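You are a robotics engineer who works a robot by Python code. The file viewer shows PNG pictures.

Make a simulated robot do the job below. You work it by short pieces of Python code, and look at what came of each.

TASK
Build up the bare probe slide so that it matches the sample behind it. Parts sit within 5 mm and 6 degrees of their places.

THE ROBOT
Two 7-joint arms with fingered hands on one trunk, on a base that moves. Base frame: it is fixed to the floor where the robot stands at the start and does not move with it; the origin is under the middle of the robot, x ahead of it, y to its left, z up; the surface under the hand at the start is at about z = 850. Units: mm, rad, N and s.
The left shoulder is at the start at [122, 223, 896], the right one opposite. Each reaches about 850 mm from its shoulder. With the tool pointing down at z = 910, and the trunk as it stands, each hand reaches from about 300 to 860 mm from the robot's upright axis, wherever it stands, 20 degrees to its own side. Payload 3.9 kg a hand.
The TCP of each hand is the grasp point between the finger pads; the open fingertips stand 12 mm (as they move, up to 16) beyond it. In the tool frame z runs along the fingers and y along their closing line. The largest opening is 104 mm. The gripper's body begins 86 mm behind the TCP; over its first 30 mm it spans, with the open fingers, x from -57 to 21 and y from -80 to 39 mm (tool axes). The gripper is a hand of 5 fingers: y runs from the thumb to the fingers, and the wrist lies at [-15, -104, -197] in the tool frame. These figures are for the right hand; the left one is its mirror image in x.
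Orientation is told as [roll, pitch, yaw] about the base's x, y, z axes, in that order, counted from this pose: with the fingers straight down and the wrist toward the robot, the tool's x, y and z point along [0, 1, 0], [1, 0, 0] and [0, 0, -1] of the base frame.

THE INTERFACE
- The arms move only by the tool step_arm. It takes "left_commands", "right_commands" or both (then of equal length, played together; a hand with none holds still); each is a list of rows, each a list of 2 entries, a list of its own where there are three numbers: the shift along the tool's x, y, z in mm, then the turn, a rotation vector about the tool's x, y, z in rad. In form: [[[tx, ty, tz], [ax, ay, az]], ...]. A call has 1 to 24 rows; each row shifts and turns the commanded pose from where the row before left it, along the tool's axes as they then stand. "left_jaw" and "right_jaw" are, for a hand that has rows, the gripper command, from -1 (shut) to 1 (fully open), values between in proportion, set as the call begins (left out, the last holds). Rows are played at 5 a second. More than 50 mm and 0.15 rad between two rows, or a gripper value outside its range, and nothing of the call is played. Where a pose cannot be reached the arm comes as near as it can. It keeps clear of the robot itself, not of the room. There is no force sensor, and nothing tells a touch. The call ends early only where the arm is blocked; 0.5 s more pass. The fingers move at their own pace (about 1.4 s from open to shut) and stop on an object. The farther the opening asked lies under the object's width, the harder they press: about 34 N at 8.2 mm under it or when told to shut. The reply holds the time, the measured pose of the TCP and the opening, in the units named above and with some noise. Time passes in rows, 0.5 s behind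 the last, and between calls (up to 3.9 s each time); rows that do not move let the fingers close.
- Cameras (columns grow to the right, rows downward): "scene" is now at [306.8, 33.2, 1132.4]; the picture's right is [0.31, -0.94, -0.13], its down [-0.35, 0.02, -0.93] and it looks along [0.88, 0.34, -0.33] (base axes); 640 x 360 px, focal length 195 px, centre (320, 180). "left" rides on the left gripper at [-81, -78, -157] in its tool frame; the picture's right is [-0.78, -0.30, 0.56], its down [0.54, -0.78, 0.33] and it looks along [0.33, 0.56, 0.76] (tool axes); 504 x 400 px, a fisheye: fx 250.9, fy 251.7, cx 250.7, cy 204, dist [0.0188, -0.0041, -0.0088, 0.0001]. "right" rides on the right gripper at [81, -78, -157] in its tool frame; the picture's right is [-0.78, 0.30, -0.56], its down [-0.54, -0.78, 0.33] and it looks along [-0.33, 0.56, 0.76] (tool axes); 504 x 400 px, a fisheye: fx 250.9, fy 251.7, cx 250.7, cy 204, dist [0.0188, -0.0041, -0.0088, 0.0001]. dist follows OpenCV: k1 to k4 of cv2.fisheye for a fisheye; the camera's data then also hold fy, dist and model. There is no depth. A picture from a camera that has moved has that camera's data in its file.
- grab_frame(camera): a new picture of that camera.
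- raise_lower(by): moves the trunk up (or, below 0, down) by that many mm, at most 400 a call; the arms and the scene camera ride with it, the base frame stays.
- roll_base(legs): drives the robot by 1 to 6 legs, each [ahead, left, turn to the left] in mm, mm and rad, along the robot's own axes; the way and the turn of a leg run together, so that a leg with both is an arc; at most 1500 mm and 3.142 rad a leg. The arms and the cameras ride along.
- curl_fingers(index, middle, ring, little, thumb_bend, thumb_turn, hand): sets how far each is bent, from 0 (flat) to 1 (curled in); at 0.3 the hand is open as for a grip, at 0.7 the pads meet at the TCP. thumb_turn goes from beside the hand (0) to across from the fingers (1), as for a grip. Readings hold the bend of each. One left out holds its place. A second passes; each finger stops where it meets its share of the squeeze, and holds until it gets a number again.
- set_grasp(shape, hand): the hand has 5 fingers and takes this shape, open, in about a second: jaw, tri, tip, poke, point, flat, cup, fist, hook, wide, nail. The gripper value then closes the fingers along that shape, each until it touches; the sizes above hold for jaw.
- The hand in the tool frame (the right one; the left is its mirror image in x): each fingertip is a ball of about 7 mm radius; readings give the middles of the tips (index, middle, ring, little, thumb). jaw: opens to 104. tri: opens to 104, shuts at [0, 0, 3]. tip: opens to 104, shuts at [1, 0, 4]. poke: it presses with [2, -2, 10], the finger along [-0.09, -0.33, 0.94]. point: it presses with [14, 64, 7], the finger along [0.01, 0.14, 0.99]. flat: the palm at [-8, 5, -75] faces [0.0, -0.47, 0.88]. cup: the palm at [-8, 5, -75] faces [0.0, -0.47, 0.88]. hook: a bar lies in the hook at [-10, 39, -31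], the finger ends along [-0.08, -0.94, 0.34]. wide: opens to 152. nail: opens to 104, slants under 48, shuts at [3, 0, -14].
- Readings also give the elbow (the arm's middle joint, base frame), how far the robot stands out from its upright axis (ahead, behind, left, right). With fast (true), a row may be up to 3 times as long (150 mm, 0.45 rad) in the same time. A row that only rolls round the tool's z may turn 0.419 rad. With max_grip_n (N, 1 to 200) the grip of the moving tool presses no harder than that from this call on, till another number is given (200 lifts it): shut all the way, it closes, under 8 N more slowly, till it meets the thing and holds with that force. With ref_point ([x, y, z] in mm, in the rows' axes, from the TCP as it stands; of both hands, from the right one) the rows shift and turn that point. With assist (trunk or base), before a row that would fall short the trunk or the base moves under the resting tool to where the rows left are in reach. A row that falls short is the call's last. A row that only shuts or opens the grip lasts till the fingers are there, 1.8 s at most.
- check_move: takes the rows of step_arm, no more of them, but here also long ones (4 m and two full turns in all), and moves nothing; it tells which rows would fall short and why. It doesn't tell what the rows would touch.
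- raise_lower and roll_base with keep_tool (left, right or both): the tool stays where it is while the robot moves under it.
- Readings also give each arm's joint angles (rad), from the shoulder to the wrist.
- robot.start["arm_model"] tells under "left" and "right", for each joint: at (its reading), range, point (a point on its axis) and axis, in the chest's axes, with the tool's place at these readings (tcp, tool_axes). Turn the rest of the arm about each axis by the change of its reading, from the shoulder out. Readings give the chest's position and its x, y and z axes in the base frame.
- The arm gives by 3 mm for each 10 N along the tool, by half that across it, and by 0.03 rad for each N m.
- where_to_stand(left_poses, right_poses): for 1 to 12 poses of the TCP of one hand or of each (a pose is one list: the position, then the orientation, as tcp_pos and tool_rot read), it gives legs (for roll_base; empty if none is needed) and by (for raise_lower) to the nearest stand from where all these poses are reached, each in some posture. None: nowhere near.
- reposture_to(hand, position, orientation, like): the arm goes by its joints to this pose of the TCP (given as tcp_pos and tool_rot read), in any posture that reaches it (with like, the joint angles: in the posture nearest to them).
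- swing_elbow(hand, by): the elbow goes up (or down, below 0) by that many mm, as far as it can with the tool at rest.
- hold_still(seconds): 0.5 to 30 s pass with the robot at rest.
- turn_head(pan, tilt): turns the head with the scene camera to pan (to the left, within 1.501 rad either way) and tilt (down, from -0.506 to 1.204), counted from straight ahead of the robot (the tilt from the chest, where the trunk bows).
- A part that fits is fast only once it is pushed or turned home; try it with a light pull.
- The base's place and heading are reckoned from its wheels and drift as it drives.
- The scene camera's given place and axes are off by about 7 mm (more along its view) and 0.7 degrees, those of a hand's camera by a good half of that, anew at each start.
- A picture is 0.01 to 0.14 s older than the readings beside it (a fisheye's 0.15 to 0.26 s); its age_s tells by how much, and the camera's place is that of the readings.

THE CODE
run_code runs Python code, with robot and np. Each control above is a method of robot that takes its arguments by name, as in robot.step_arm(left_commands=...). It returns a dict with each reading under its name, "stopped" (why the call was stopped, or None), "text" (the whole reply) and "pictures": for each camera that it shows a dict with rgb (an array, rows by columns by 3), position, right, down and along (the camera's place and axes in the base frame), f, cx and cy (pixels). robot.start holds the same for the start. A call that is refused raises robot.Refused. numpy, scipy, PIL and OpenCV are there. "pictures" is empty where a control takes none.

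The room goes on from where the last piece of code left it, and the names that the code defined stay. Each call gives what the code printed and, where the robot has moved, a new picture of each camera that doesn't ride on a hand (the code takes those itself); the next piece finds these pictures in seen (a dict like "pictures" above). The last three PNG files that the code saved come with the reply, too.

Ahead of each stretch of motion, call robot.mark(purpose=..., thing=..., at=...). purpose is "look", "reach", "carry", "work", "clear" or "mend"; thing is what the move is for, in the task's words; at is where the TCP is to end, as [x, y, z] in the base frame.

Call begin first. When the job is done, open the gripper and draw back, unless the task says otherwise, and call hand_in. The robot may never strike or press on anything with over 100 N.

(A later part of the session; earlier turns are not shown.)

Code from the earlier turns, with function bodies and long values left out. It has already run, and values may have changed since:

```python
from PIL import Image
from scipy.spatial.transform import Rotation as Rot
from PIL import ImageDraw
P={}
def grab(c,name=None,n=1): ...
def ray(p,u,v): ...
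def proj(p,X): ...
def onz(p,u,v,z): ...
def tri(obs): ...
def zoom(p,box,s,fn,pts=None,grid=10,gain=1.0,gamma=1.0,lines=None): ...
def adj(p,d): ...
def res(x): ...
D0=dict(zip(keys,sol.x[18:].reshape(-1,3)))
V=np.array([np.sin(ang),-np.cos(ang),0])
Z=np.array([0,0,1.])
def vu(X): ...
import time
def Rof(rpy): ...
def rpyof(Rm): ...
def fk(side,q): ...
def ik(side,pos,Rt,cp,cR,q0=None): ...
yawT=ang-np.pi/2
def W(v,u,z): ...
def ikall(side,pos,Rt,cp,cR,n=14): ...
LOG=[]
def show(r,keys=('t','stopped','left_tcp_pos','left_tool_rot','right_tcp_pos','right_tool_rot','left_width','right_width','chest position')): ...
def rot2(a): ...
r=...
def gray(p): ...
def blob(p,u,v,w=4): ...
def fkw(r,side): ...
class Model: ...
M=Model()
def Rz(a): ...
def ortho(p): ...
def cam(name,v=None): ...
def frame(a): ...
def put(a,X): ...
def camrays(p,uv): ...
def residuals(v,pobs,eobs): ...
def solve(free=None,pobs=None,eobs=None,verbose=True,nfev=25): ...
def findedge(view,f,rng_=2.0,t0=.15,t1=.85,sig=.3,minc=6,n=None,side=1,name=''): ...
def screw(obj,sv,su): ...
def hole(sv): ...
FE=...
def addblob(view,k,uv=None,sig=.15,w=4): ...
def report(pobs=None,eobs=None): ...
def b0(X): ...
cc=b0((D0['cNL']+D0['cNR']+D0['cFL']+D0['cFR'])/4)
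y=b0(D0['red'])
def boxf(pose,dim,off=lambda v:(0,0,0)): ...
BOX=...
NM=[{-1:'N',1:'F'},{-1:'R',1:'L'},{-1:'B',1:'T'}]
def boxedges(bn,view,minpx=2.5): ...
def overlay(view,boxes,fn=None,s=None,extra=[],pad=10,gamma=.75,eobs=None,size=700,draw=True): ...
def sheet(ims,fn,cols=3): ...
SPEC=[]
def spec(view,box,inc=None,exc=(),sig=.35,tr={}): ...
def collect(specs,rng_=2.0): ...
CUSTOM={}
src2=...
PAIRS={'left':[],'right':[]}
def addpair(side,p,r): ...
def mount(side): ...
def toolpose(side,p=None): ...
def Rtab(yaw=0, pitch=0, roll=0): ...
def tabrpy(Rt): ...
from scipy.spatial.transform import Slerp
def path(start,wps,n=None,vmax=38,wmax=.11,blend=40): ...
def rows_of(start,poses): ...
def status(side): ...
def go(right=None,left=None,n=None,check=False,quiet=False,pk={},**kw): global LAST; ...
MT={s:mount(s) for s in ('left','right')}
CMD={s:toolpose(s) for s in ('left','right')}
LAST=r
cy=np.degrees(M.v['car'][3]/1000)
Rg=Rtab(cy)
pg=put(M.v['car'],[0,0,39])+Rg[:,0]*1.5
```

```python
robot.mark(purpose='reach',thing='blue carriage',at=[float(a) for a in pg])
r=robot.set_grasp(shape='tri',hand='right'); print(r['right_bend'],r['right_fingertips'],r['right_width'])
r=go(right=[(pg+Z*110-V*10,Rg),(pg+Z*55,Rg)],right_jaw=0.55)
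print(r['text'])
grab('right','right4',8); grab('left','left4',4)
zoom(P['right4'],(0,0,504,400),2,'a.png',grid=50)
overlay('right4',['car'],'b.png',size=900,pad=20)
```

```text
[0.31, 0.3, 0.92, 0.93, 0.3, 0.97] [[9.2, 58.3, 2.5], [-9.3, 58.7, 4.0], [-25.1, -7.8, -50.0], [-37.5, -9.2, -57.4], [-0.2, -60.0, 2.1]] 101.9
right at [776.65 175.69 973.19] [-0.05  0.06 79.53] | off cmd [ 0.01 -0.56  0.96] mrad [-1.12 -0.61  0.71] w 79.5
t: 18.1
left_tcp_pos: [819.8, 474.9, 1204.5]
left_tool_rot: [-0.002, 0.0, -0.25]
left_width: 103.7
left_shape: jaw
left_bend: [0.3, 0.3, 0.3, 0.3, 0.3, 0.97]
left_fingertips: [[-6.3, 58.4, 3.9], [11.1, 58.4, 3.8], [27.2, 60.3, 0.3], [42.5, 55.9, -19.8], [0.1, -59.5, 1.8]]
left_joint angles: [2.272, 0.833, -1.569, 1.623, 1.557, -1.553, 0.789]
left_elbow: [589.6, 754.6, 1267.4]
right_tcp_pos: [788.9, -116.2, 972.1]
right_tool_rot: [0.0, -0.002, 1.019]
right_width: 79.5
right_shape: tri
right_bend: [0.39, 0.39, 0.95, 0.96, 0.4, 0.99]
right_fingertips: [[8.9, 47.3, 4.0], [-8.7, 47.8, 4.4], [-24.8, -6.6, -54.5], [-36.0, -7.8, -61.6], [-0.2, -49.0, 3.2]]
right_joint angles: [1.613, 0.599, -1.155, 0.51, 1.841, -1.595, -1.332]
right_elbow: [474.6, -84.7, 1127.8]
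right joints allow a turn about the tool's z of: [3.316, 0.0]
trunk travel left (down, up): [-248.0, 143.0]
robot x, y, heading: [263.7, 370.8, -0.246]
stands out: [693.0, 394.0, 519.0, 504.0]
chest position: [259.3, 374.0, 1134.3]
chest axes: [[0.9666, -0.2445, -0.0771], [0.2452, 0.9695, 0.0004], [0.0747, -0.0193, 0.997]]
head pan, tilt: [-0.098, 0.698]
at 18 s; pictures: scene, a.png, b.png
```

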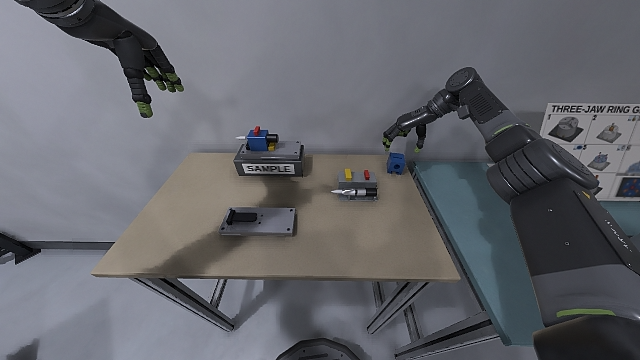

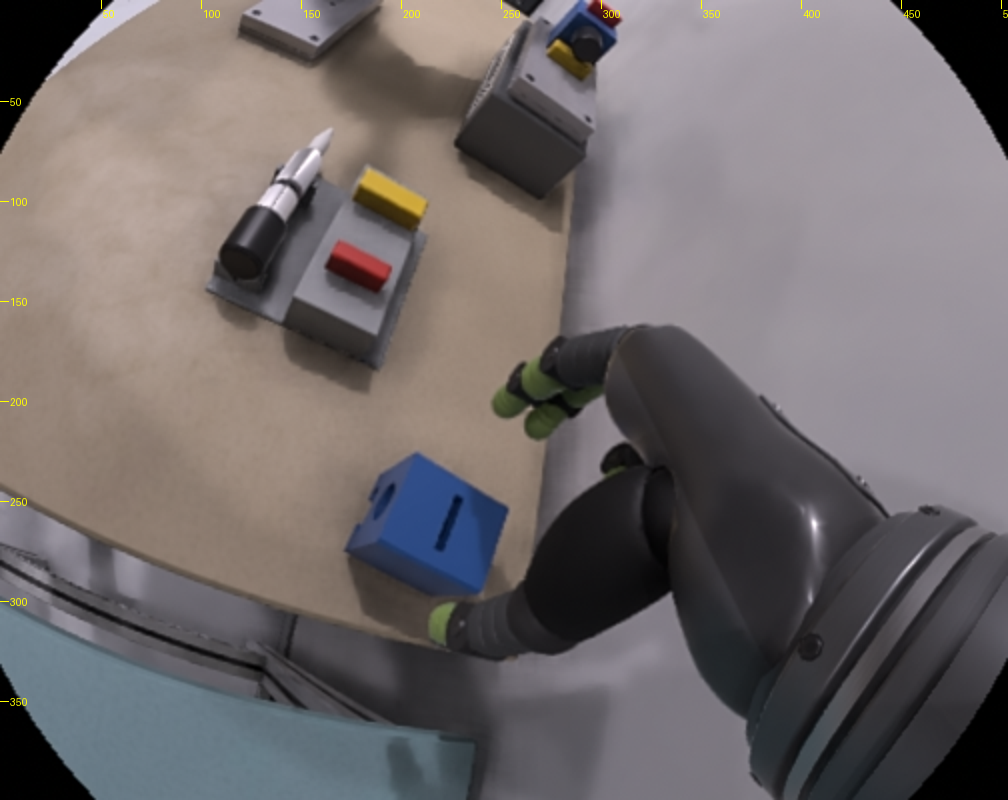

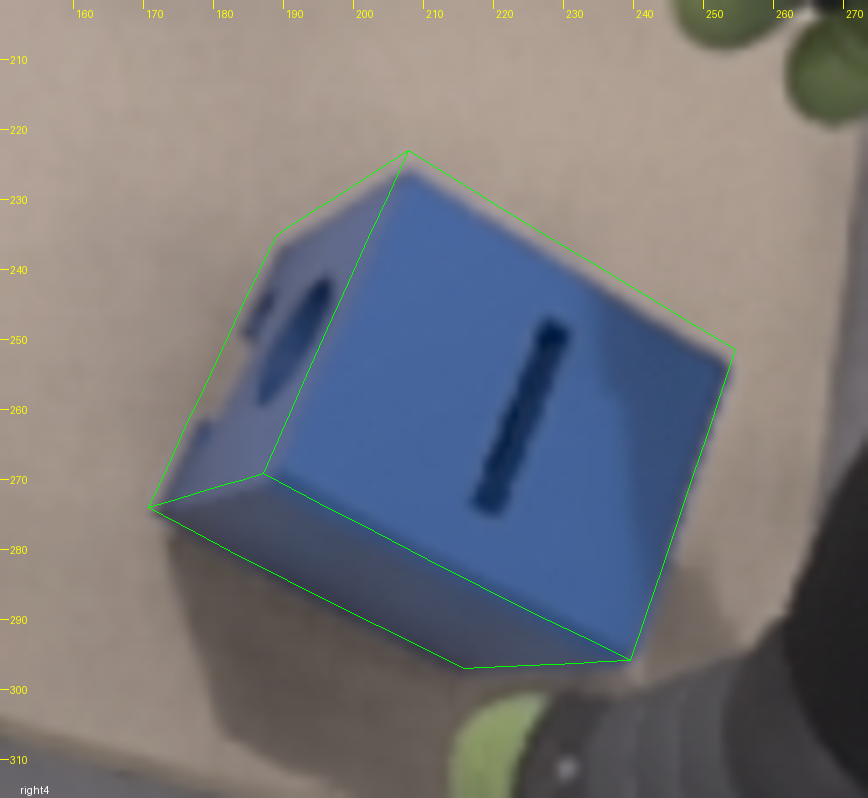

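```python
M.add('slot',[0,14,2],[5,3,2])
def slotedges(pose,off=lambda v:0):
    def mk(a,b): return lambda v:tuple(put(v[pose],[s[0]*v['slot'][1],off(v)+v['slot'][0]+s[1]*v['slot'][2],v['cdim'][2]]) for s in (a,b))
    return lambda view:{'R':(mk((-1,-1),(1,-1)),True),'L':(mk((-1,1),(1,1)),True),'N':(mk((-1,-1),(-1,1)),True),'F':(mk((1,-1),(1,1)),True)}
CUSTOM['slot']=slotedges('car')
SP4=[('right4','car',None,('LB','NR'),.3,{})]
for rg_ in (3.5,2):
    eo=collect(SP4,rg_); solve(['m_right','car','base0','plate','samp','m_left','m_scene','yel','red','rack'],eobs=M.eobs+eo,verbose=False,nfev=3)
SPEC+=SP4
spec('right4','yel'); spec('right4','red'); spec('right4','rack',inc=('NT','RT','LT')); spec('right4','slot',sig=.3); spec('right4','plate',inc=('RT','FT'))
spec('right4','scar',inc=('NB','FR'),tr={'FR':(.6,.95)}); spec('right4','syel',inc=('RB','NB'))
for k in ('pNR','pFR','sNR'): addblob('right4',k,sig=.25,w=3)
for rg_ in (2.0,1.3):
    M.eobs=collect(SPEC,rg_); solve(verbose=rg_<1.5,nfev=4)
overlay('right4',['car'],'a.png',size=900,pad=10,extra=[f(M.v) for f,_ in CUSTOM['slot']('right4').values()])
zoom(P['right4'],(95,55,225,190),8,'b.png',gamma=.65)
zoom(P['right4'],(110,0,320,75),7,'c.png',gamma=.65)
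```

```text
miss right4 pNR [127.57   3.19] (np.float64(127.90657233913501), np.float64(5.686032571026891), np.float64(154.77094402281907))
miss right4 pFR [156.52  16.02] (np.float64(139.17953311806218), np.float64(22.427245946193924), np.float64(88.85596850398328))
m_left [-2.11  2.46  2.65 -2.61  1.37  8.28] +- [1.15 1.29 1.16 1.84 1.29 1.62]
m_right [ -3.02  -3.1   -1.24 -10.37  -1.16   3.81] +- [1.16 0.86 1.11 1.2  1.26 1.58]
m_scene [-3.95  5.43 -6.96  8.6  13.93 13.64] +- [2.38 2.64 1.1  3.89 3.61 2.24]
base0 [ -8.96 -11.43  -4.38] +- [0.62 0.94 0.98]
plate [537.43 618.75 889.17  -8.68] +- [0.76 0.91 1.73 2.07]
samp [782.26 617.21 958.57  -7.34] +- [0.62 0.76 1.68 2.41]
pdim [31.46 87.   12.08 -5.89  0.96] +- [0.11 0.21 0.32 0.41 0.3 ]
car [ 778.76  175.46  868.87 1379.01] +- [0.57 0.4  2.02 5.98]
cdim [48.39 57.15 51.51] +- [0.26 0.3  0.58]
yel [698.22 358.21 903.   -18.04] +- [ 0.47  0.47  1.75 17.87]
ydim [42.88 17.86 14.94] +- [0.4  0.4  0.49]
red [697.6  296.8  903.86 -12.88] +- [ 0.51  0.53  1.83 24.11]
rdim [33.88 11.57 14.32] +- [0.44 0.32 0.48]
rack [696.54 327.83 869.71  -8.25] +- [2.06 0.49 4.27 8.53]
kdim [ 48.02 122.21  32.75] +- [3.98 0.47 3.92]
sloc [35.18 -6.24 -0.41  2.71] +- [0.29 0.63 0.59 0.66]
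pbox [ 81.6  193.42  16.  ] +- [0.41 0.64 4.  ]
slot [-0.25 14.48  2.37] +- [0.21 0.32 0.16]
chi2 190.0 n 391 it 3
at 18 s; pictures: a.png, b.png, c.png
```

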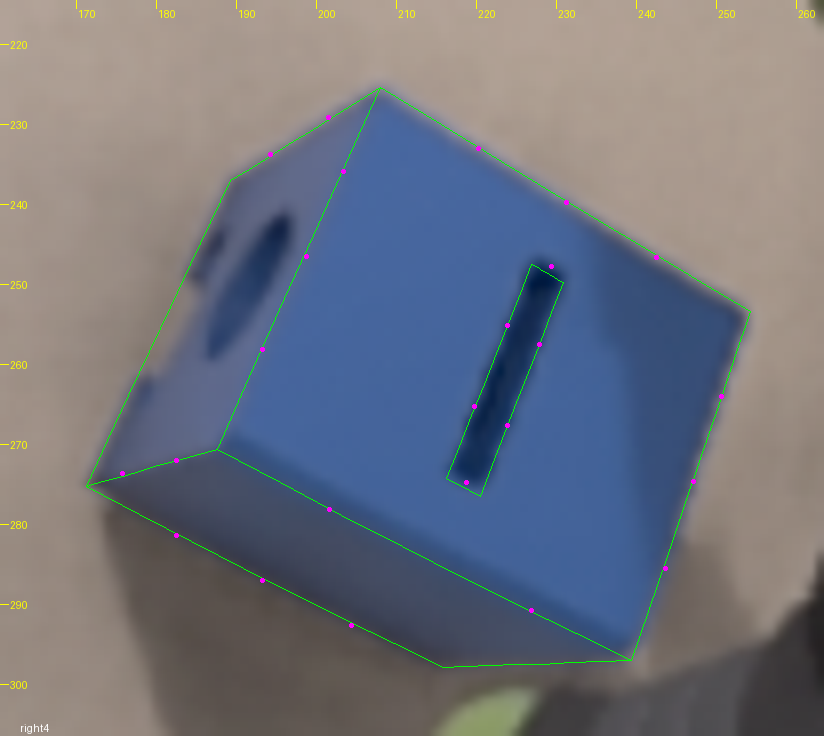

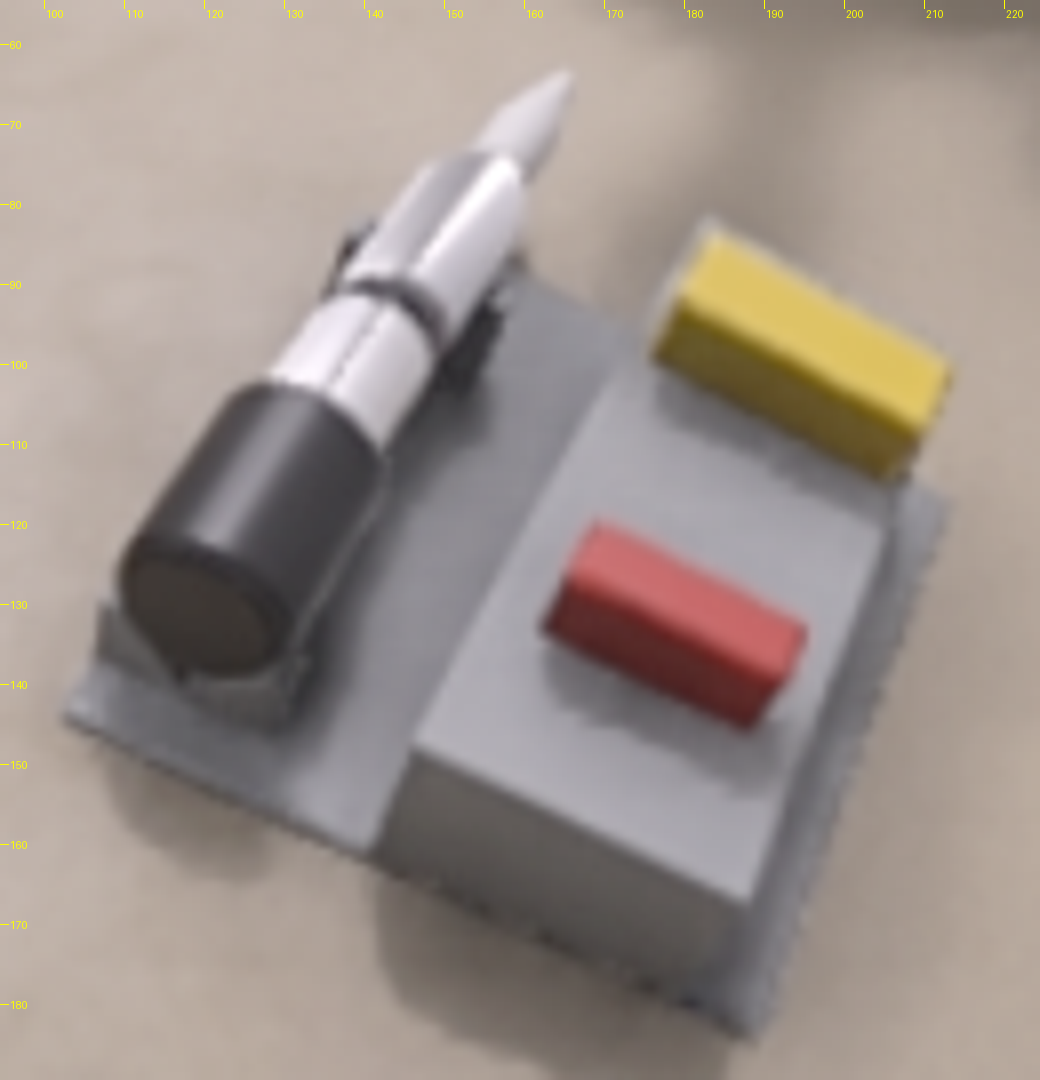

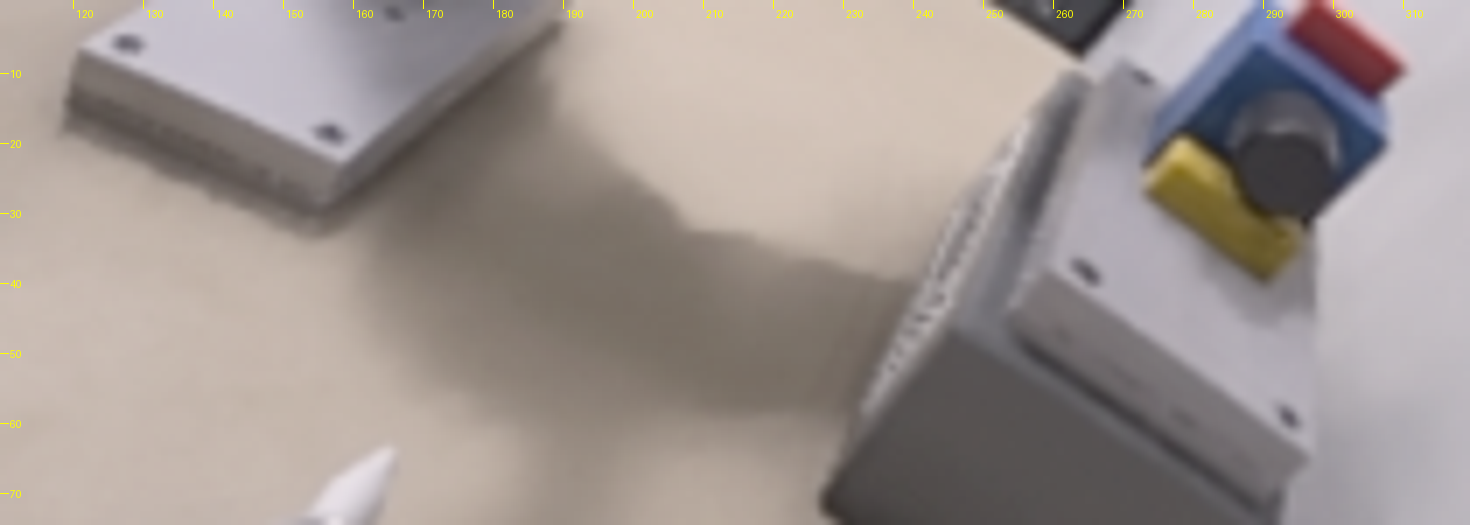

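```python
for k,uv in (('pNR',(127.9,5.7)),('pFR',(156.6,18.5)),('sFR',(293.7,58.8)),('sNL',(272.3,10.4))):
    M.pobs.append(dict(view='right4',f=FE[k],uv=np.array(uv),sig=.3,name=k))
for k,uv in dict(pNR=(209.4,33.3),pFR=(228,43),sNR=(292.2,57.8),sFR=(307.4,68.6)).items():
    M.pobs.append(dict(view='right2',f=FE[k],uv=np.array(uv),sig=.4,name=k))
M.eobs=collect(SPEC,1.8); solve(nfev=4)
report(eobs=[o for o in M.eobs if o['view'] in('right4','right3','right2','left3')])
```

```text
m_left [-3.47  3.42  3.48 -2.35  1.83  9.97] +- [1.11 1.21 1.15 1.81 1.25 1.6 ]
m_right [-4.35 -1.89 -0.95 -9.25 -1.03  6.45] +- [1.11 0.84 1.1  1.17 1.21 1.5 ]
m_scene [-5.49  6.59 -7.52  7.83 14.66 14.66] +- [2.36 2.63 1.1  3.89 3.62 2.23]
base0 [-10.   -12.52  -4.02] +- [0.58 0.92 0.95]
plate [537.1  620.69 886.5   -9.81] +- [0.74 0.8  1.65 2.03]
samp [782.85 618.72 956.52  -9.39] +- [0.59 0.66 1.61 2.32]
pdim [31.56 87.44 12.14 -5.83  1.04] +- [0.1  0.19 0.32 0.42 0.29]
car [ 778.56  175.01  866.11 1377.03] +- [0.56 0.38 1.96 5.94]
cdim [48.54 57.43 51.84] +- [0.26 0.29 0.57]
yel [697.94 358.62 900.94 -19.14] +- [ 0.45  0.43  1.7  17.81]
ydim [43.1  17.95 14.93] +- [0.4  0.4  0.49]
red [697.14 296.82 901.91 -12.21] +- [ 0.47  0.48  1.75 23.24]
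rdim [33.99 11.62 14.33] +- [0.33 0.32 0.47]
rack [696.1  328.16 867.3   -8.5 ] +- [2.05 0.46 4.25 8.42]
kdim [ 48.02 122.51  32.65] +- [3.98 0.46 3.92]
sloc [35.23 -6.31  0.04  2.75] +- [0.28 0.63 0.56 0.66]
pbox [ 82.13 194.51  16.  ] +- [0.41 0.61 4.  ]
slot [-0.27 14.57  2.38] +- [0.21 0.32 0.16]
chi2 245.1 n 413 it 3

left0: pFR [-0.1  0.2] pNR [-0.2  0.1] pNL [-0.1  0.1] hF [-0.1  0.1] hN [-0.2  0.1] sNR [0. 0.] sFR [-0.1  0.1] sNL [0.1 0. ] 
right0: pFR [0.2 0.1] sNR [0.1 0.2] sFR [0.  0.1] sNL [-0.1  0.4] 
scene0: sNR [ 0.8 -0.3] 
right3: pNR [-0.   0.4] pFR [0.1 0.2] pNL [-0.3  0.2] pFL [-0.1 -0. ] hN [-0.1  0.6] hF [-0.   0.4] sNR [-0.1 -0. ] sFR [-0.  -0.2] sNL [-0.1 -0.1] 
left3: pFR [ 0.3 -0. ] pNR [-0.1 -0.2] pFL [ 0.1 -0. ] pNL [-0.2 -0.3] hF [-0.1 -0. ] hN [-0.3 -0.1] sFR [0.1 0.2] sNR [-0.1  0.2] sNL [0.2 0.1] 
scene3: pFR [0.1 0.1] pNR [0.  0.1] pNL [-0.3  0.2] 
right4: sNR [ 0.3 -0.3] pNR [-0.1 -0.9] pFR [ 0.1 -1. ] sFR [0.3 0.1] sNL [ 1.2 -0.2] 
right2: pNR [ 0.1 -0.3] pFR [ 0.3 -0.1] sNR [0.2 0.1] sFR [0.4 0.3] carLT [-1.5  0.8] carFT [0.2 0.2] carFL [0.2 0.2] 
right3: carFL [0.1 0.2] 
right2: yelRB [-0.1 -0.2] yelRT [-0.2 -0.2] yelLT [-0.3 -0.4] redRB [-0.4 -0.2] redRT [-0.2 -0.3] redLT [-0.2 -0.1] rackRT [-0.3 -0.3] rackLT [-0.9 -0.9] rackNT [0.4 0.2] 
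left3: yelRT [-0.1 -0.3] yelLB [-0.4  0.3] yelLT [-0.2 -0.3] yelNB [0.4] yelNT [-0.3] yelFT [0.2] rackLT [-0.1 -0.1] 
right3: yelRB [-0.2 -0.3] yelRT [ 0.2 -0.1] yelLT [-0.  0.] yelNB [0.1] yelNT [-0.7] yelFT [0.1] yelNL [0.4] yelFR [0.3] redLT [-0.1  0.2] redNB [-0.1] redNT [-0.2] redFT [-0.3] rackRT [0.1 0.2] rackLT [-0.   0.1] rackNT [-0.3 -0.1 -0.2] 
left3: plateRT [0.1 0.1 0. ] plateNT [-0.1 -0.  -0.1] plateFT [ 0.   0.  -0.1] 
right3: plateRT [-0.2 -0.2 -0.2] plateNT [0.  0.1 0.1] plateFT [ 0.1 -0.1 -0. ] 
left3: plateLT [0.2 0.  0.1] 
right2: plateRT [0.3 0.3] plateFT [-0.2 -0.2] 
left3: scarLT [ 0.3 -0. ] scarNB [-0.  -0.5] scarNT [-0.4 -0.3] scarFT [-0.1] scarNR [-0.1  0.3] scarFT [-0.] sredRT [0.1 0.3] sredLT [-0.3 -0.3] sredNB [0.2] sredNT [-0.3] sredFT [-0.] sredNR [0.] sredNL [-0.2] syelRT [-0.] syelNB [0.3] 
right3: scarNB [0.1 0. ] scarNT [-0.3 -0.2] scarNR [-0.2  0.1] scarNL [-0.6  0.2] scarFR [0.] sredRB [0.  0.3] sredFR [-0.] syelRB [-0.3  0.1] syelNB [0.3] 
right4: carRT [ 0.3  0.1 -0. ] carLT [0.1 0.4 0.2] carNB [-0.3 -0.3 -0.2] carNT [ 0.  -0.1] carFT [-0.2 -0.1 -0.1] carNL [-0.3 -0. ] carFL [-0.2 -0.3] yelRB [0.1 0.1] yelRT [ 0.  -0.1] yelLT [-0.2  0.3] yelNT [-0.6] yelFT [-0.3] yelNR [0.1] redRB [ 0.1 -0.1] redRT [-0.5 -0.4] redLT [0.1 0.2] redNT [-0.] redFT [0.3] redNR [0.1] redFR [-0.] rackRT [-0.1 -0.1  0. ] rackLT [0.7] rackNT [0.  0.1 0.2] slotR [-0.  0.] slotL [-0.  0.] slotN [0.7] slotF [0.9] plateRT [0.7 0.7 0.7] scarNB [-0.2] scarFR [-0.4] syelRB [0.2 0.4]
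at 18 s; pictures: none, as the robot has not moved
```

```python
src3=r'''
def cam(name,v=None):
    v=M.v if v is None else v
    p=P[name]; kind=name.rstrip('0123456789'); d=v['m_'+kind]
    if 'n_'+name in v: d=d+v['n_'+name]
    Rm=ortho(p); pos=p['position']+Rm@d[:3]; Rn=Rm@Rot.from_rotvec(d[3:6]/1000).as_matrix()
    if int(name[len(kind):])<3:
        b=v['base0']; Q=Rz(b[2]/1000); pos=Q@pos+[b[0],b[1],0]; Rn=Q@Rn
    q=dict(p); q['position']=pos; q['right'],q['down'],q['along']=Rn.T; q['Rc']=Rn
    if kind=='scene': q['cx']=p['cx']-.5; q['cy']=p['cy']-.5
    if 'i_'+kind in v:
        a=v['i_'+kind]; q['f']=p['f']*(1+a[0]/1000); q['cx']+=a[1]; q['cy']+=a[2]
        if 'fy' in p: q['fy']=p['fy']*(1+a[0]/1000); q['dist']=p['dist']+[a[3]/1000,0,0,0]
    return q
def residuals(v,pobs,eobs):
    cs={}; out=[]
    def C(n):
        if n not in cs: cs[n]=cam(n,v)
        return cs[n]
    for o in pobs: out.append((proj(C(o['view']),o['f'](v))[0]-o['uv'])/o['sig'])
    for o in eobs:
        c=C(o['view']); g=o['f'](v); A,B=g[0],g[1]
        key=(c['f'],c['cx'],c['cy'],c['dist'][0] if 'dist' in c else 0)
        if o.get('key')!=key: o['rays']=camrays(c,o['uv']); o['key']=key
        d=o['rays']@c['Rc'].T
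        a=A-c['position']; e=(B-A)/np.linalg.norm(B-A)
        if len(g)==2:
            n=np.array([a[1]*e[2]-a[2]*e[1],a[2]*e[0]-a[0]*e[2],a[0]*e[1]-a[1]*e[0]]); n/=np.linalg.norm(n); out.append(c['f']*(d@n)/o['sig'])
        else:
            n=np.cross(d,e); n/=np.linalg.norm(n,axis=1)[:,None]
            out.append((np.abs(n@a)-g[2])*c['f']/np.linalg.norm((A+B)/2-c['position'])/o['sig'])
    return out
'''
exec(src3)
import copy
keep=copy.deepcopy(M.v)
for k in ('left','right','scene'): M.add('i_'+k,np.zeros(4),[10,2,2,10])
t=time.time(); solve(nfev=4); print(time.time()-t)
vi=copy.deepcopy(M.v)
M.v=copy.deepcopy(keep)
for vw in set(o['view'] for o in M.pobs+M.eobs): M.add('n_'+vw,np.zeros(6),[1,1,1,2,2,2])
solve(nfev=4)
for k in M.v:
    if k.startswith('n_'): print(k,M.v[k])
vn=copy.deepcopy(M.v)
```

```text
m_left [-4.33  2.95  4.27 -0.08 -0.36 10.17] +- [1.43 1.39 1.92 3.29 3.46 1.83]
m_right [-3.72 -2.2  -2.84  2.97 -2.6   8.98] +- [1.25 0.95 1.47 3.19 3.53 1.86]
m_scene [-7.71  5.46 -3.64  4.06  8.67 15.66] +- [2.89 2.8  4.05 6.76 4.4  2.44]
base0 [-10.39 -11.52  -5.09] +- [0.67 1.08 1.13]
plate [537.31 621.2  887.31 -11.62] +- [0.87 0.85 1.72 2.34]
samp [783.37 619.22 957.09 -10.93] +- [0.68 0.74 1.69 2.56]
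pdim [31.58 87.49 12.14 -5.79  0.97] +- [0.11 0.2  0.32 0.42 0.29]
car [ 778.44  175.44  866.57 1376.9 ] +- [0.64 0.46 2.08 6.04]
cdim [48.67 57.54 51.65] +- [0.26 0.3  0.58]
yel [697.69 358.99 901.86 -18.92] +- [ 0.52  0.5   1.8  17.8 ]
ydim [43.12 17.96 14.95] +- [0.4  0.4  0.49]
red [696.93 297.38 902.59 -14.48] +- [ 0.53  0.54  1.85 23.17]
rdim [34.05 11.66 14.28] +- [0.33 0.32 0.47]
rack [695.85 328.63 868.05  -9.85] +- [2.07 0.51 4.29 8.44]
kdim [ 48.03 122.52  32.68] +- [3.98 0.47 3.92]
sloc [35.28 -6.26  0.1   2.86] +- [0.3  0.63 0.56 0.66]
pbox [ 82.22 194.57  16.  ] +- [0.41 0.64 4.  ]
slot [-0.32 14.64  2.38] +- [0.21 0.31 0.16]
i_left [-0.94 -0.58 -0.6  -1.61] +- [3.98 1.04 0.88 2.42]
i_right [ 4.67 -0.08 -2.85 -1.28] +- [2.79 0.95 0.77 1.59]
i_scene [-8.27 -1.98  0.64  0.  ] +- [ 7.5   1.05  1.38 10.  ]
chi2 214.3 n 413 it 3
6.617070198059082
m_left [ 0.41  0.59  0.45 -2.43  1.32  1.86] +- [1.7  1.73 1.64 2.79 2.32 2.63]
m_right [-0.63 -0.95 -1.12 -1.4   1.17 -0.52] +- [1.56 1.5  1.55 2.06 2.2  2.47]
m_scene [ 0.93  1.75 -6.06  9.22  9.69  9.43] +- [2.65 2.95 2.03 4.63 4.3  3.14]
base0 [-6.29 -9.14 -5.58] +- [1.32 1.87 1.96]
plate [538.52 613.99 894.47  -2.71] +- [1.54 1.72 2.35 3.07]
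samp [780.03 613.67 965.04   0.2 ] +- [1.57 1.71 2.24 3.32]
pdim [31.15 86.09 11.99 -5.77  0.84] +- [0.15 0.36 0.32 0.41 0.28]
car [ 779.98  176.38  875.48 1384.75] +- [1.47 1.53 2.57 6.41]
cdim [47.8  56.57 50.39] +- [0.32 0.37 0.6 ]
yel [699.06 356.78 909.34  -7.94] +- [ 1.32  1.35  2.33 17.9 ]
ydim [42.61 17.74 14.69] +- [0.42 0.4  0.48]
red [699.01 296.14 909.69  -5.34] +- [ 1.32  1.37  2.32 23.34]
rdim [33.53 11.44 14.08] +- [0.34 0.32 0.46]
rack [697.92 326.79 875.16   0.24] +- [2.38 1.36 4.51 8.69]
kdim [ 47.98 121.    32.97] +- [3.98 0.62 3.92]
sloc [34.96 -5.96  0.44  2.98] +- [0.31 0.62 0.54 0.65]
pbox [ 80.91 191.56  16.  ] +- [0.5  0.91 4.  ]
slot [-0.22 14.4   2.34] +- [0.21 0.3  0.15]
chi2 145.7 n 413 it 3
n_scene0 [-0.18  0.31  0.06 -0.25 -0.21  0.68]
n_right3 [-0.11  0.04  0.17 -0.48  1.13 -1.94]
n_right0 [-0.59 -0.19  0.51 -0.04 -0.03 -1.19]
n_right2 [-0.2   0.88  0.37 -2.25 -0.52  1.18]
n_left3 [0.3  0.05 0.49 0.11 0.24 0.84]
n_left0 [-0.24  0.04 -0.42 -0.5  -0.02 -0.54]
n_right4 [ 0.81 -0.88 -1.22  2.53 -0.39  1.87]
n_scene3 [ 0.22 -0.23 -0.15  0.62  0.6  -0.3 ]
at 18 s; pictures: none, as the robot has not moved
```

```python
M.add('pdim',[31,86,12,-6,0.8],[.1,.15,.15,.2,.3])
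for k in M.v:
    if k.startswith('n_'): M.pri[k]=(np.zeros(6),np.array([1.2,1.2,1.2,2.5,2.5,2.5]))
solve(nfev=4)
def toolw(view):
    kind=view.rstrip('0123456789'); v=dict(M.v); v['m_'+kind]=np.zeros(6); c=cam(view,v); a,Rm=MT[kind]; Rt=c['Rc']@Rm.T
    return c['position']-Rt@a,Rt
def tipsimg(view,r,fn,box=(170,150,330,350),s=5):
    kind=view.rstrip('0123456789'); p,Rt=toolw(view); c=cam(view); T=np.array(r[kind+'_fingertips'])@Rt.T+p
    im=zoom(c,box,s,None,pts=T,gamma=.7); d=ImageDraw.Draw(im)
    for X in T:
        w=X-c['position']; w/=np.linalg.norm(w); e1=np.cross(w,Z); e1/=np.linalg.norm(e1); e2=np.cross(w,e1); a=np.linspace(0,2*np.pi,30)
        d.line([((u-box[0]+.5)*s,(v-box[1]+.5)*s) for u,v in proj(c,X+7*(np.outer(np.cos(a),e1)+np.outer(np.sin(a),e2)))],fill=(255,0,0))
    if fn: im.save(fn)
    return im
tipsimg('right4',LAST,'a.png',box=(190,170,310,340),s=6)
tipsimg('left3',LAST,'b.png',box=(170,160,310,350),s=5)
p,Rt=toolw('right4'); print('carriage grasp point in tool frame',Rt.T@(put(M.v['car'],[0,0,39])-p),tabrpy(Rt),np.degrees(M.v['car'][3]/1000))
```

```text
m_left [ 0.69  0.18  0.47 -2.82  1.28  1.65] +- [1.65 1.69 1.69 2.95 2.52 2.77]
m_right [-0.39 -1.15 -0.9  -1.05  0.73 -0.66] +- [1.58 1.44 1.61 2.21 2.36 2.59]
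m_scene [ 1.19  1.22 -5.62  8.79  9.32  9.2 ] +- [2.68 2.94 1.93 4.81 4.46 3.31]
base0 [-5.99 -8.78 -5.75] +- [1.38 1.97 2.28]
plate [538.58 613.6  895.09  -2.36] +- [1.66 1.53 1.92 3.22]
samp [779.69 613.36 965.47   0.59] +- [1.63 1.56 1.94 3.44]
pdim [31.05 85.97 12.   -5.95  0.91] +- [0.07 0.13 0.14 0.18 0.22]
car [ 779.86  176.79  875.95 1385.28] +- [1.57 1.56 2.11 6.49]
cdim [47.7  56.48 50.38] +- [0.28 0.31 0.55]
yel [698.97 356.86 909.9   -7.76] +- [ 1.46  1.49  1.93 17.93]
ydim [42.54 17.72 14.67] +- [0.4  0.39 0.48]
red [698.96 296.33 910.21  -5.34] +- [ 1.46  1.49  1.95 23.37]
rdim [33.48 11.42 14.06] +- [0.33 0.32 0.45]
rack [697.88 326.92 875.69   0.71] +- [2.47 1.49 4.34 8.73]
kdim [ 47.99 120.82  32.99] +- [3.98 0.48 3.92]
sloc [34.88 -5.96  0.51  2.99] +- [0.3  0.62 0.52 0.65]
pbox [ 80.79 191.25  16.  ] +- [0.41 0.61 4.  ]
slot [-0.22 14.38  2.34] +- [0.21 0.29 0.15]
chi2 141.0 n 413 it 1
carriage grasp point in tool frame [-3.71  0.84 60.06] [ 0.09 -0.09 79.55] 79.37072905862844
at 18 s; pictures: a.png, b.png
```

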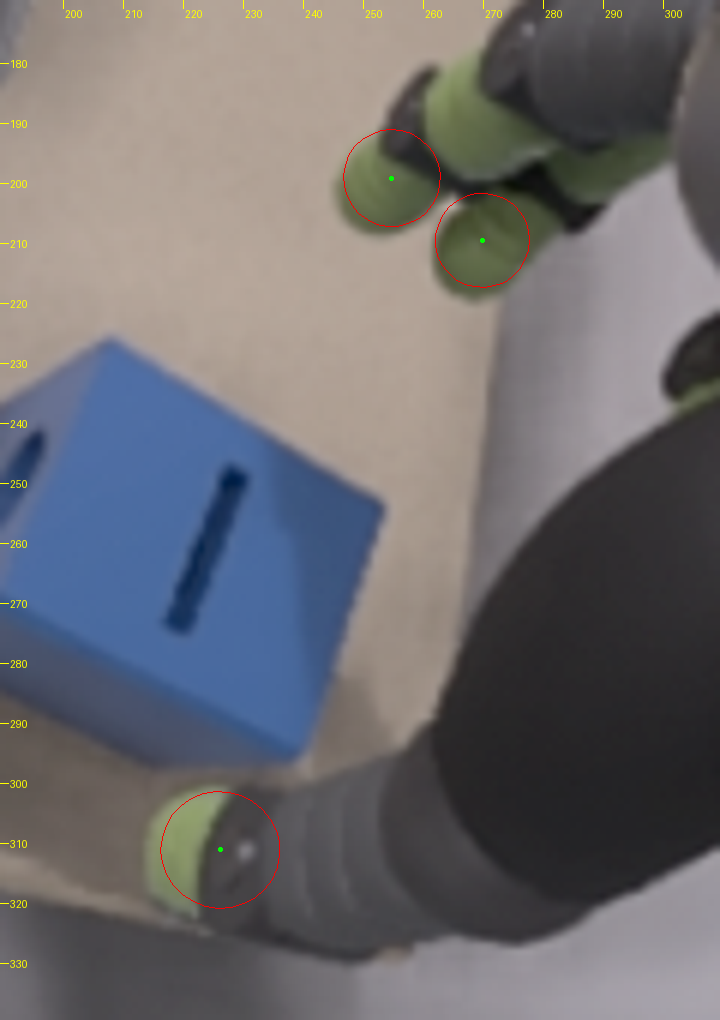

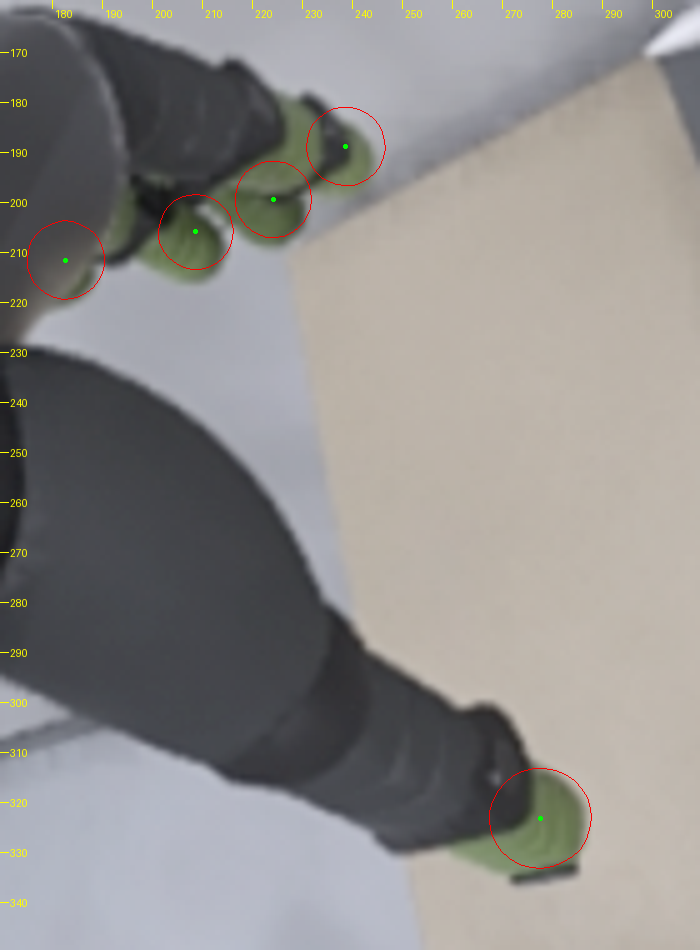

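```python
p0,Rt0=toolpose('right'); d=Rt0@np.array([-3.2,0.6,59.5])
tg=CMD['right'][0]+d
print(vu(tg))
go(right=[(tg,CMD['right'][1])],check=True,n=4)
```

```text
[779.93 176.2  912.74]
4 rows every row is in reach
right fingertips at the last pose, as now bent (base frame): [[808.0, -72.0, 909.0], [823.0, -81.0, 909.0], [809.0, -135.0, 968.0], [818.0, -142.0, 975.0], [766.0, -157.0, 910.0]]
at 18 s; pictures: scene
```

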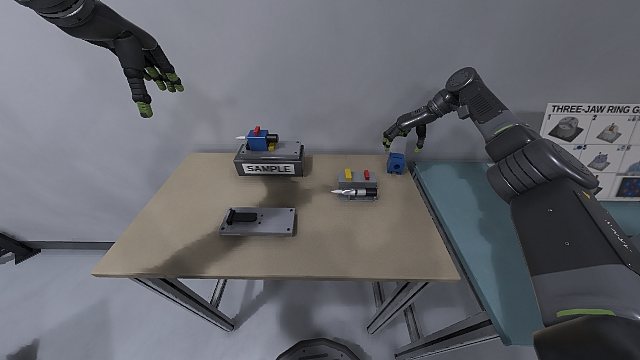

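```python
go(right=[(tg,CMD['right'][1])],n=4)
grab('right','right5',6); r5=LAST
def grip(side,val,rows=1,**kw):
    global LAST
    LAST=robot.step_arm(**{side+'_commands':[[[0,0,0],[0,0,0]]]*rows,side+'_jaw':val},**kw); LOG.append(LAST['text'])
    if LAST['stopped']: print('STOPPED',LAST['text'])
    status(side); print(LAST[side+'_fingertips'],LAST[side+'_bend']); return LAST
grip('right',-1)
grab('right','right6',6); r6=LAST
sheet([zoom(P[k],(160,170,330,350),5,None,gamma=.7) for k in ('right5','right6')],'a.png')
```

```text
right at [778.91 175.48 913.07] [ 0.06  0.11 79.42] | off cmd [-1.02 -0.72  0.34] mrad [-1.75  1.3  -1.33] w 79.5
right at [779.34 175.19 912.76] [ 0.04  0.14 79.4 ] | off cmd [-0.59 -1.    0.02] mrad [-2.36  1.11 -1.52] w 37.5
[[8.6, 28.5, 4.1], [-9.1, 29.7, 3.1], [-25.3, -7.2, -61.3], [-35.6, -7.8, -66.9], [1.3, -28.2, 2.9]] [0.53, 0.54, 0.99, 1.0, 0.55, 1.0]
at 22 s; pictures: scene, a.png
```

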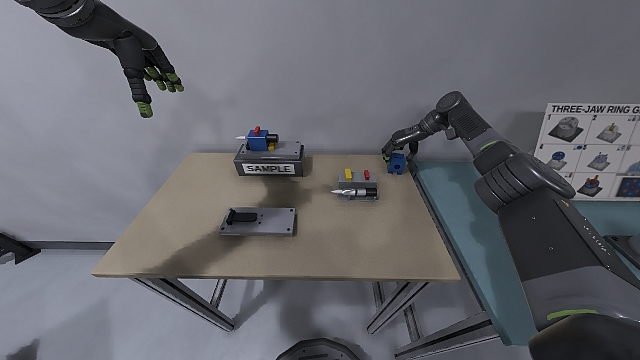

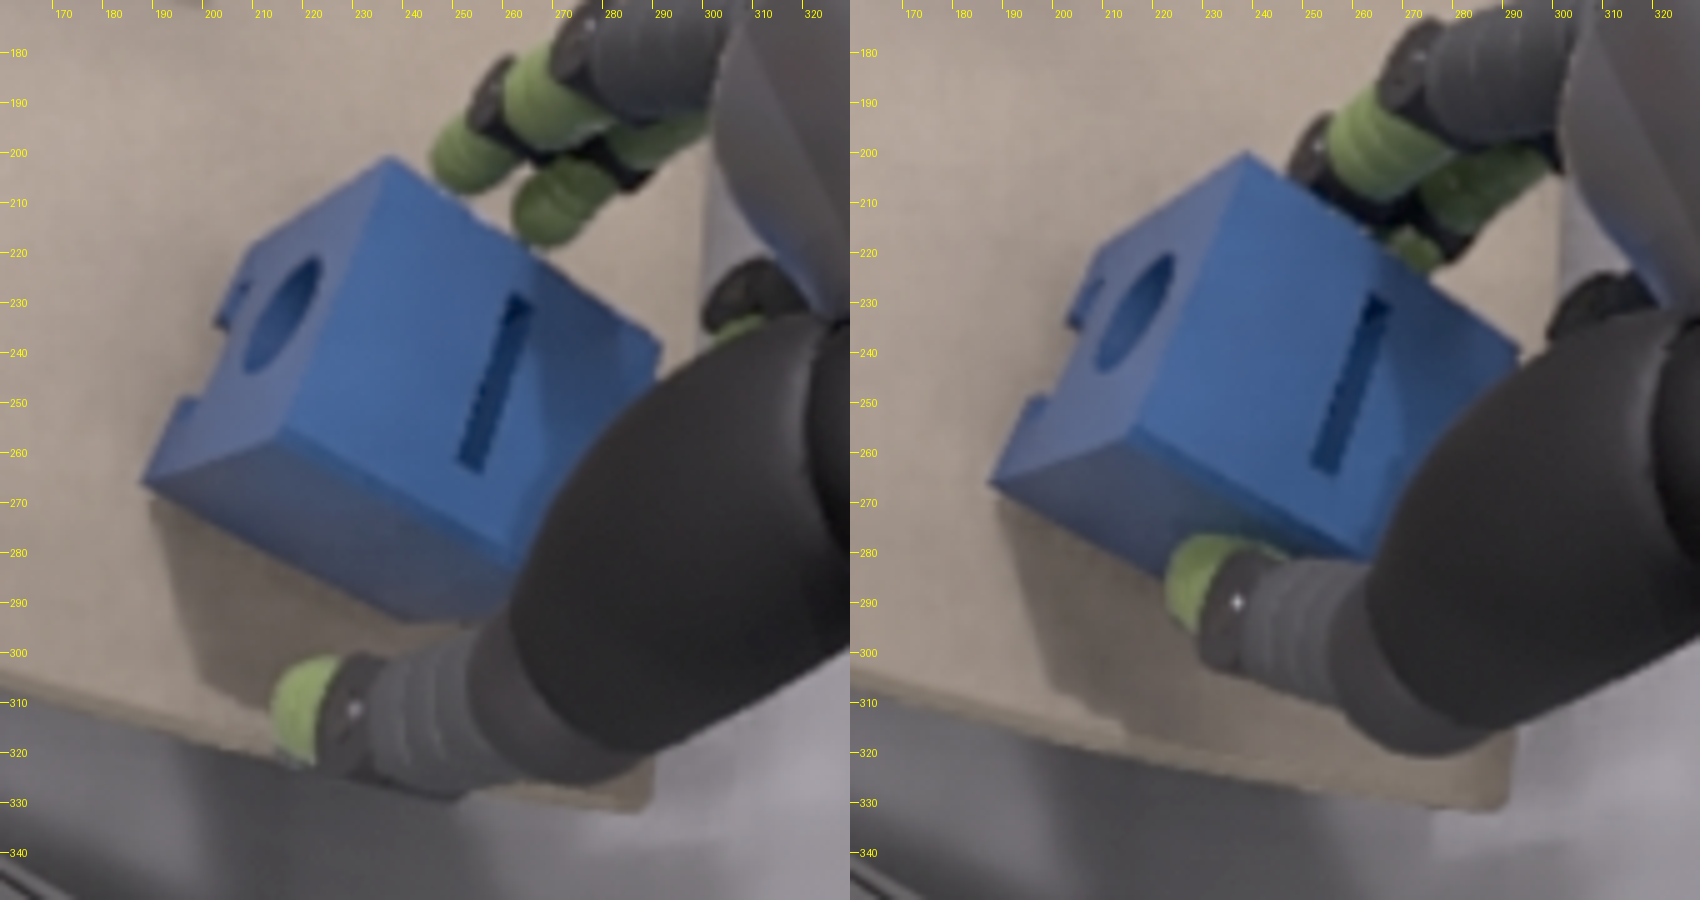

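```python
robot.mark(purpose='carry',thing='blue carriage',at=[float(a) for a in W(538.6,578,941)])
pc,Rc_=CMD['right']
wps=[(pc+Z*45-V*4,Rc_),(W(740,235,1000),Rtab(68)),(W(570,510,1000),Rtab(6)),(W(538.6,578,965),Rtab(0)),(W(538.6,578,942),Rtab(0))]
go(right=wps,check=True,pk=dict(vmax=34,wmax=.1))
```

```text
20 rows every row is in reach
right fingertips at the last pose, as now bent (base frame): [[741.0, 343.0, 939.0], [735.0, 327.0, 940.0], [695.0, 326.0, 1004.0], [690.0, 315.0, 1010.0], [685.0, 356.0, 940.0]]
at 22 s; pictures: scene
```

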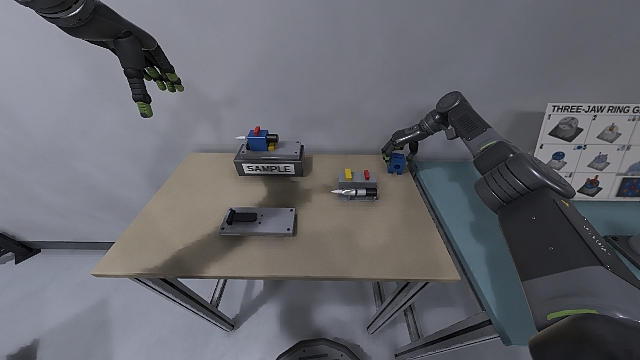

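```python
r=go(right=wps,pk=dict(vmax=34,wmax=.1)); print(r['right_fingertips'],r['right_joint angles'],r['chest position'])
grab('right','right7',8); grab('left','left7',8); grab('scene','scene7',4); r7=LAST
zoom(P['right7'],(0,0,504,400),2,'a.png',grid=50)
zoom(P['right7'],(80,100,310,320),5,'b.png',gamma=.65)
zoom(P['left7'],(330,200,504,360),6,'c.png',gamma=.65)
```

```text
right at [539.93 578.14 942.86] [-0.1   0.21  0.16] | off cmd [1.33 0.14 0.86] mrad [-1.8   3.7   2.77] w 0.1
[[9.7, 2.7, 3.5], [-9.1, 0.4, 3.4], [-25.2, -7.2, -62.3], [-36.6, -7.4, -67.4], [0.5, 3.7, 0.0]] [1.648, 0.063, -1.548, 1.789, 0.949, -1.752, 1.78] [258.7, 376.0, 1134.9]
at 39 s; pictures: scene, a.png, b.png, c.png
```

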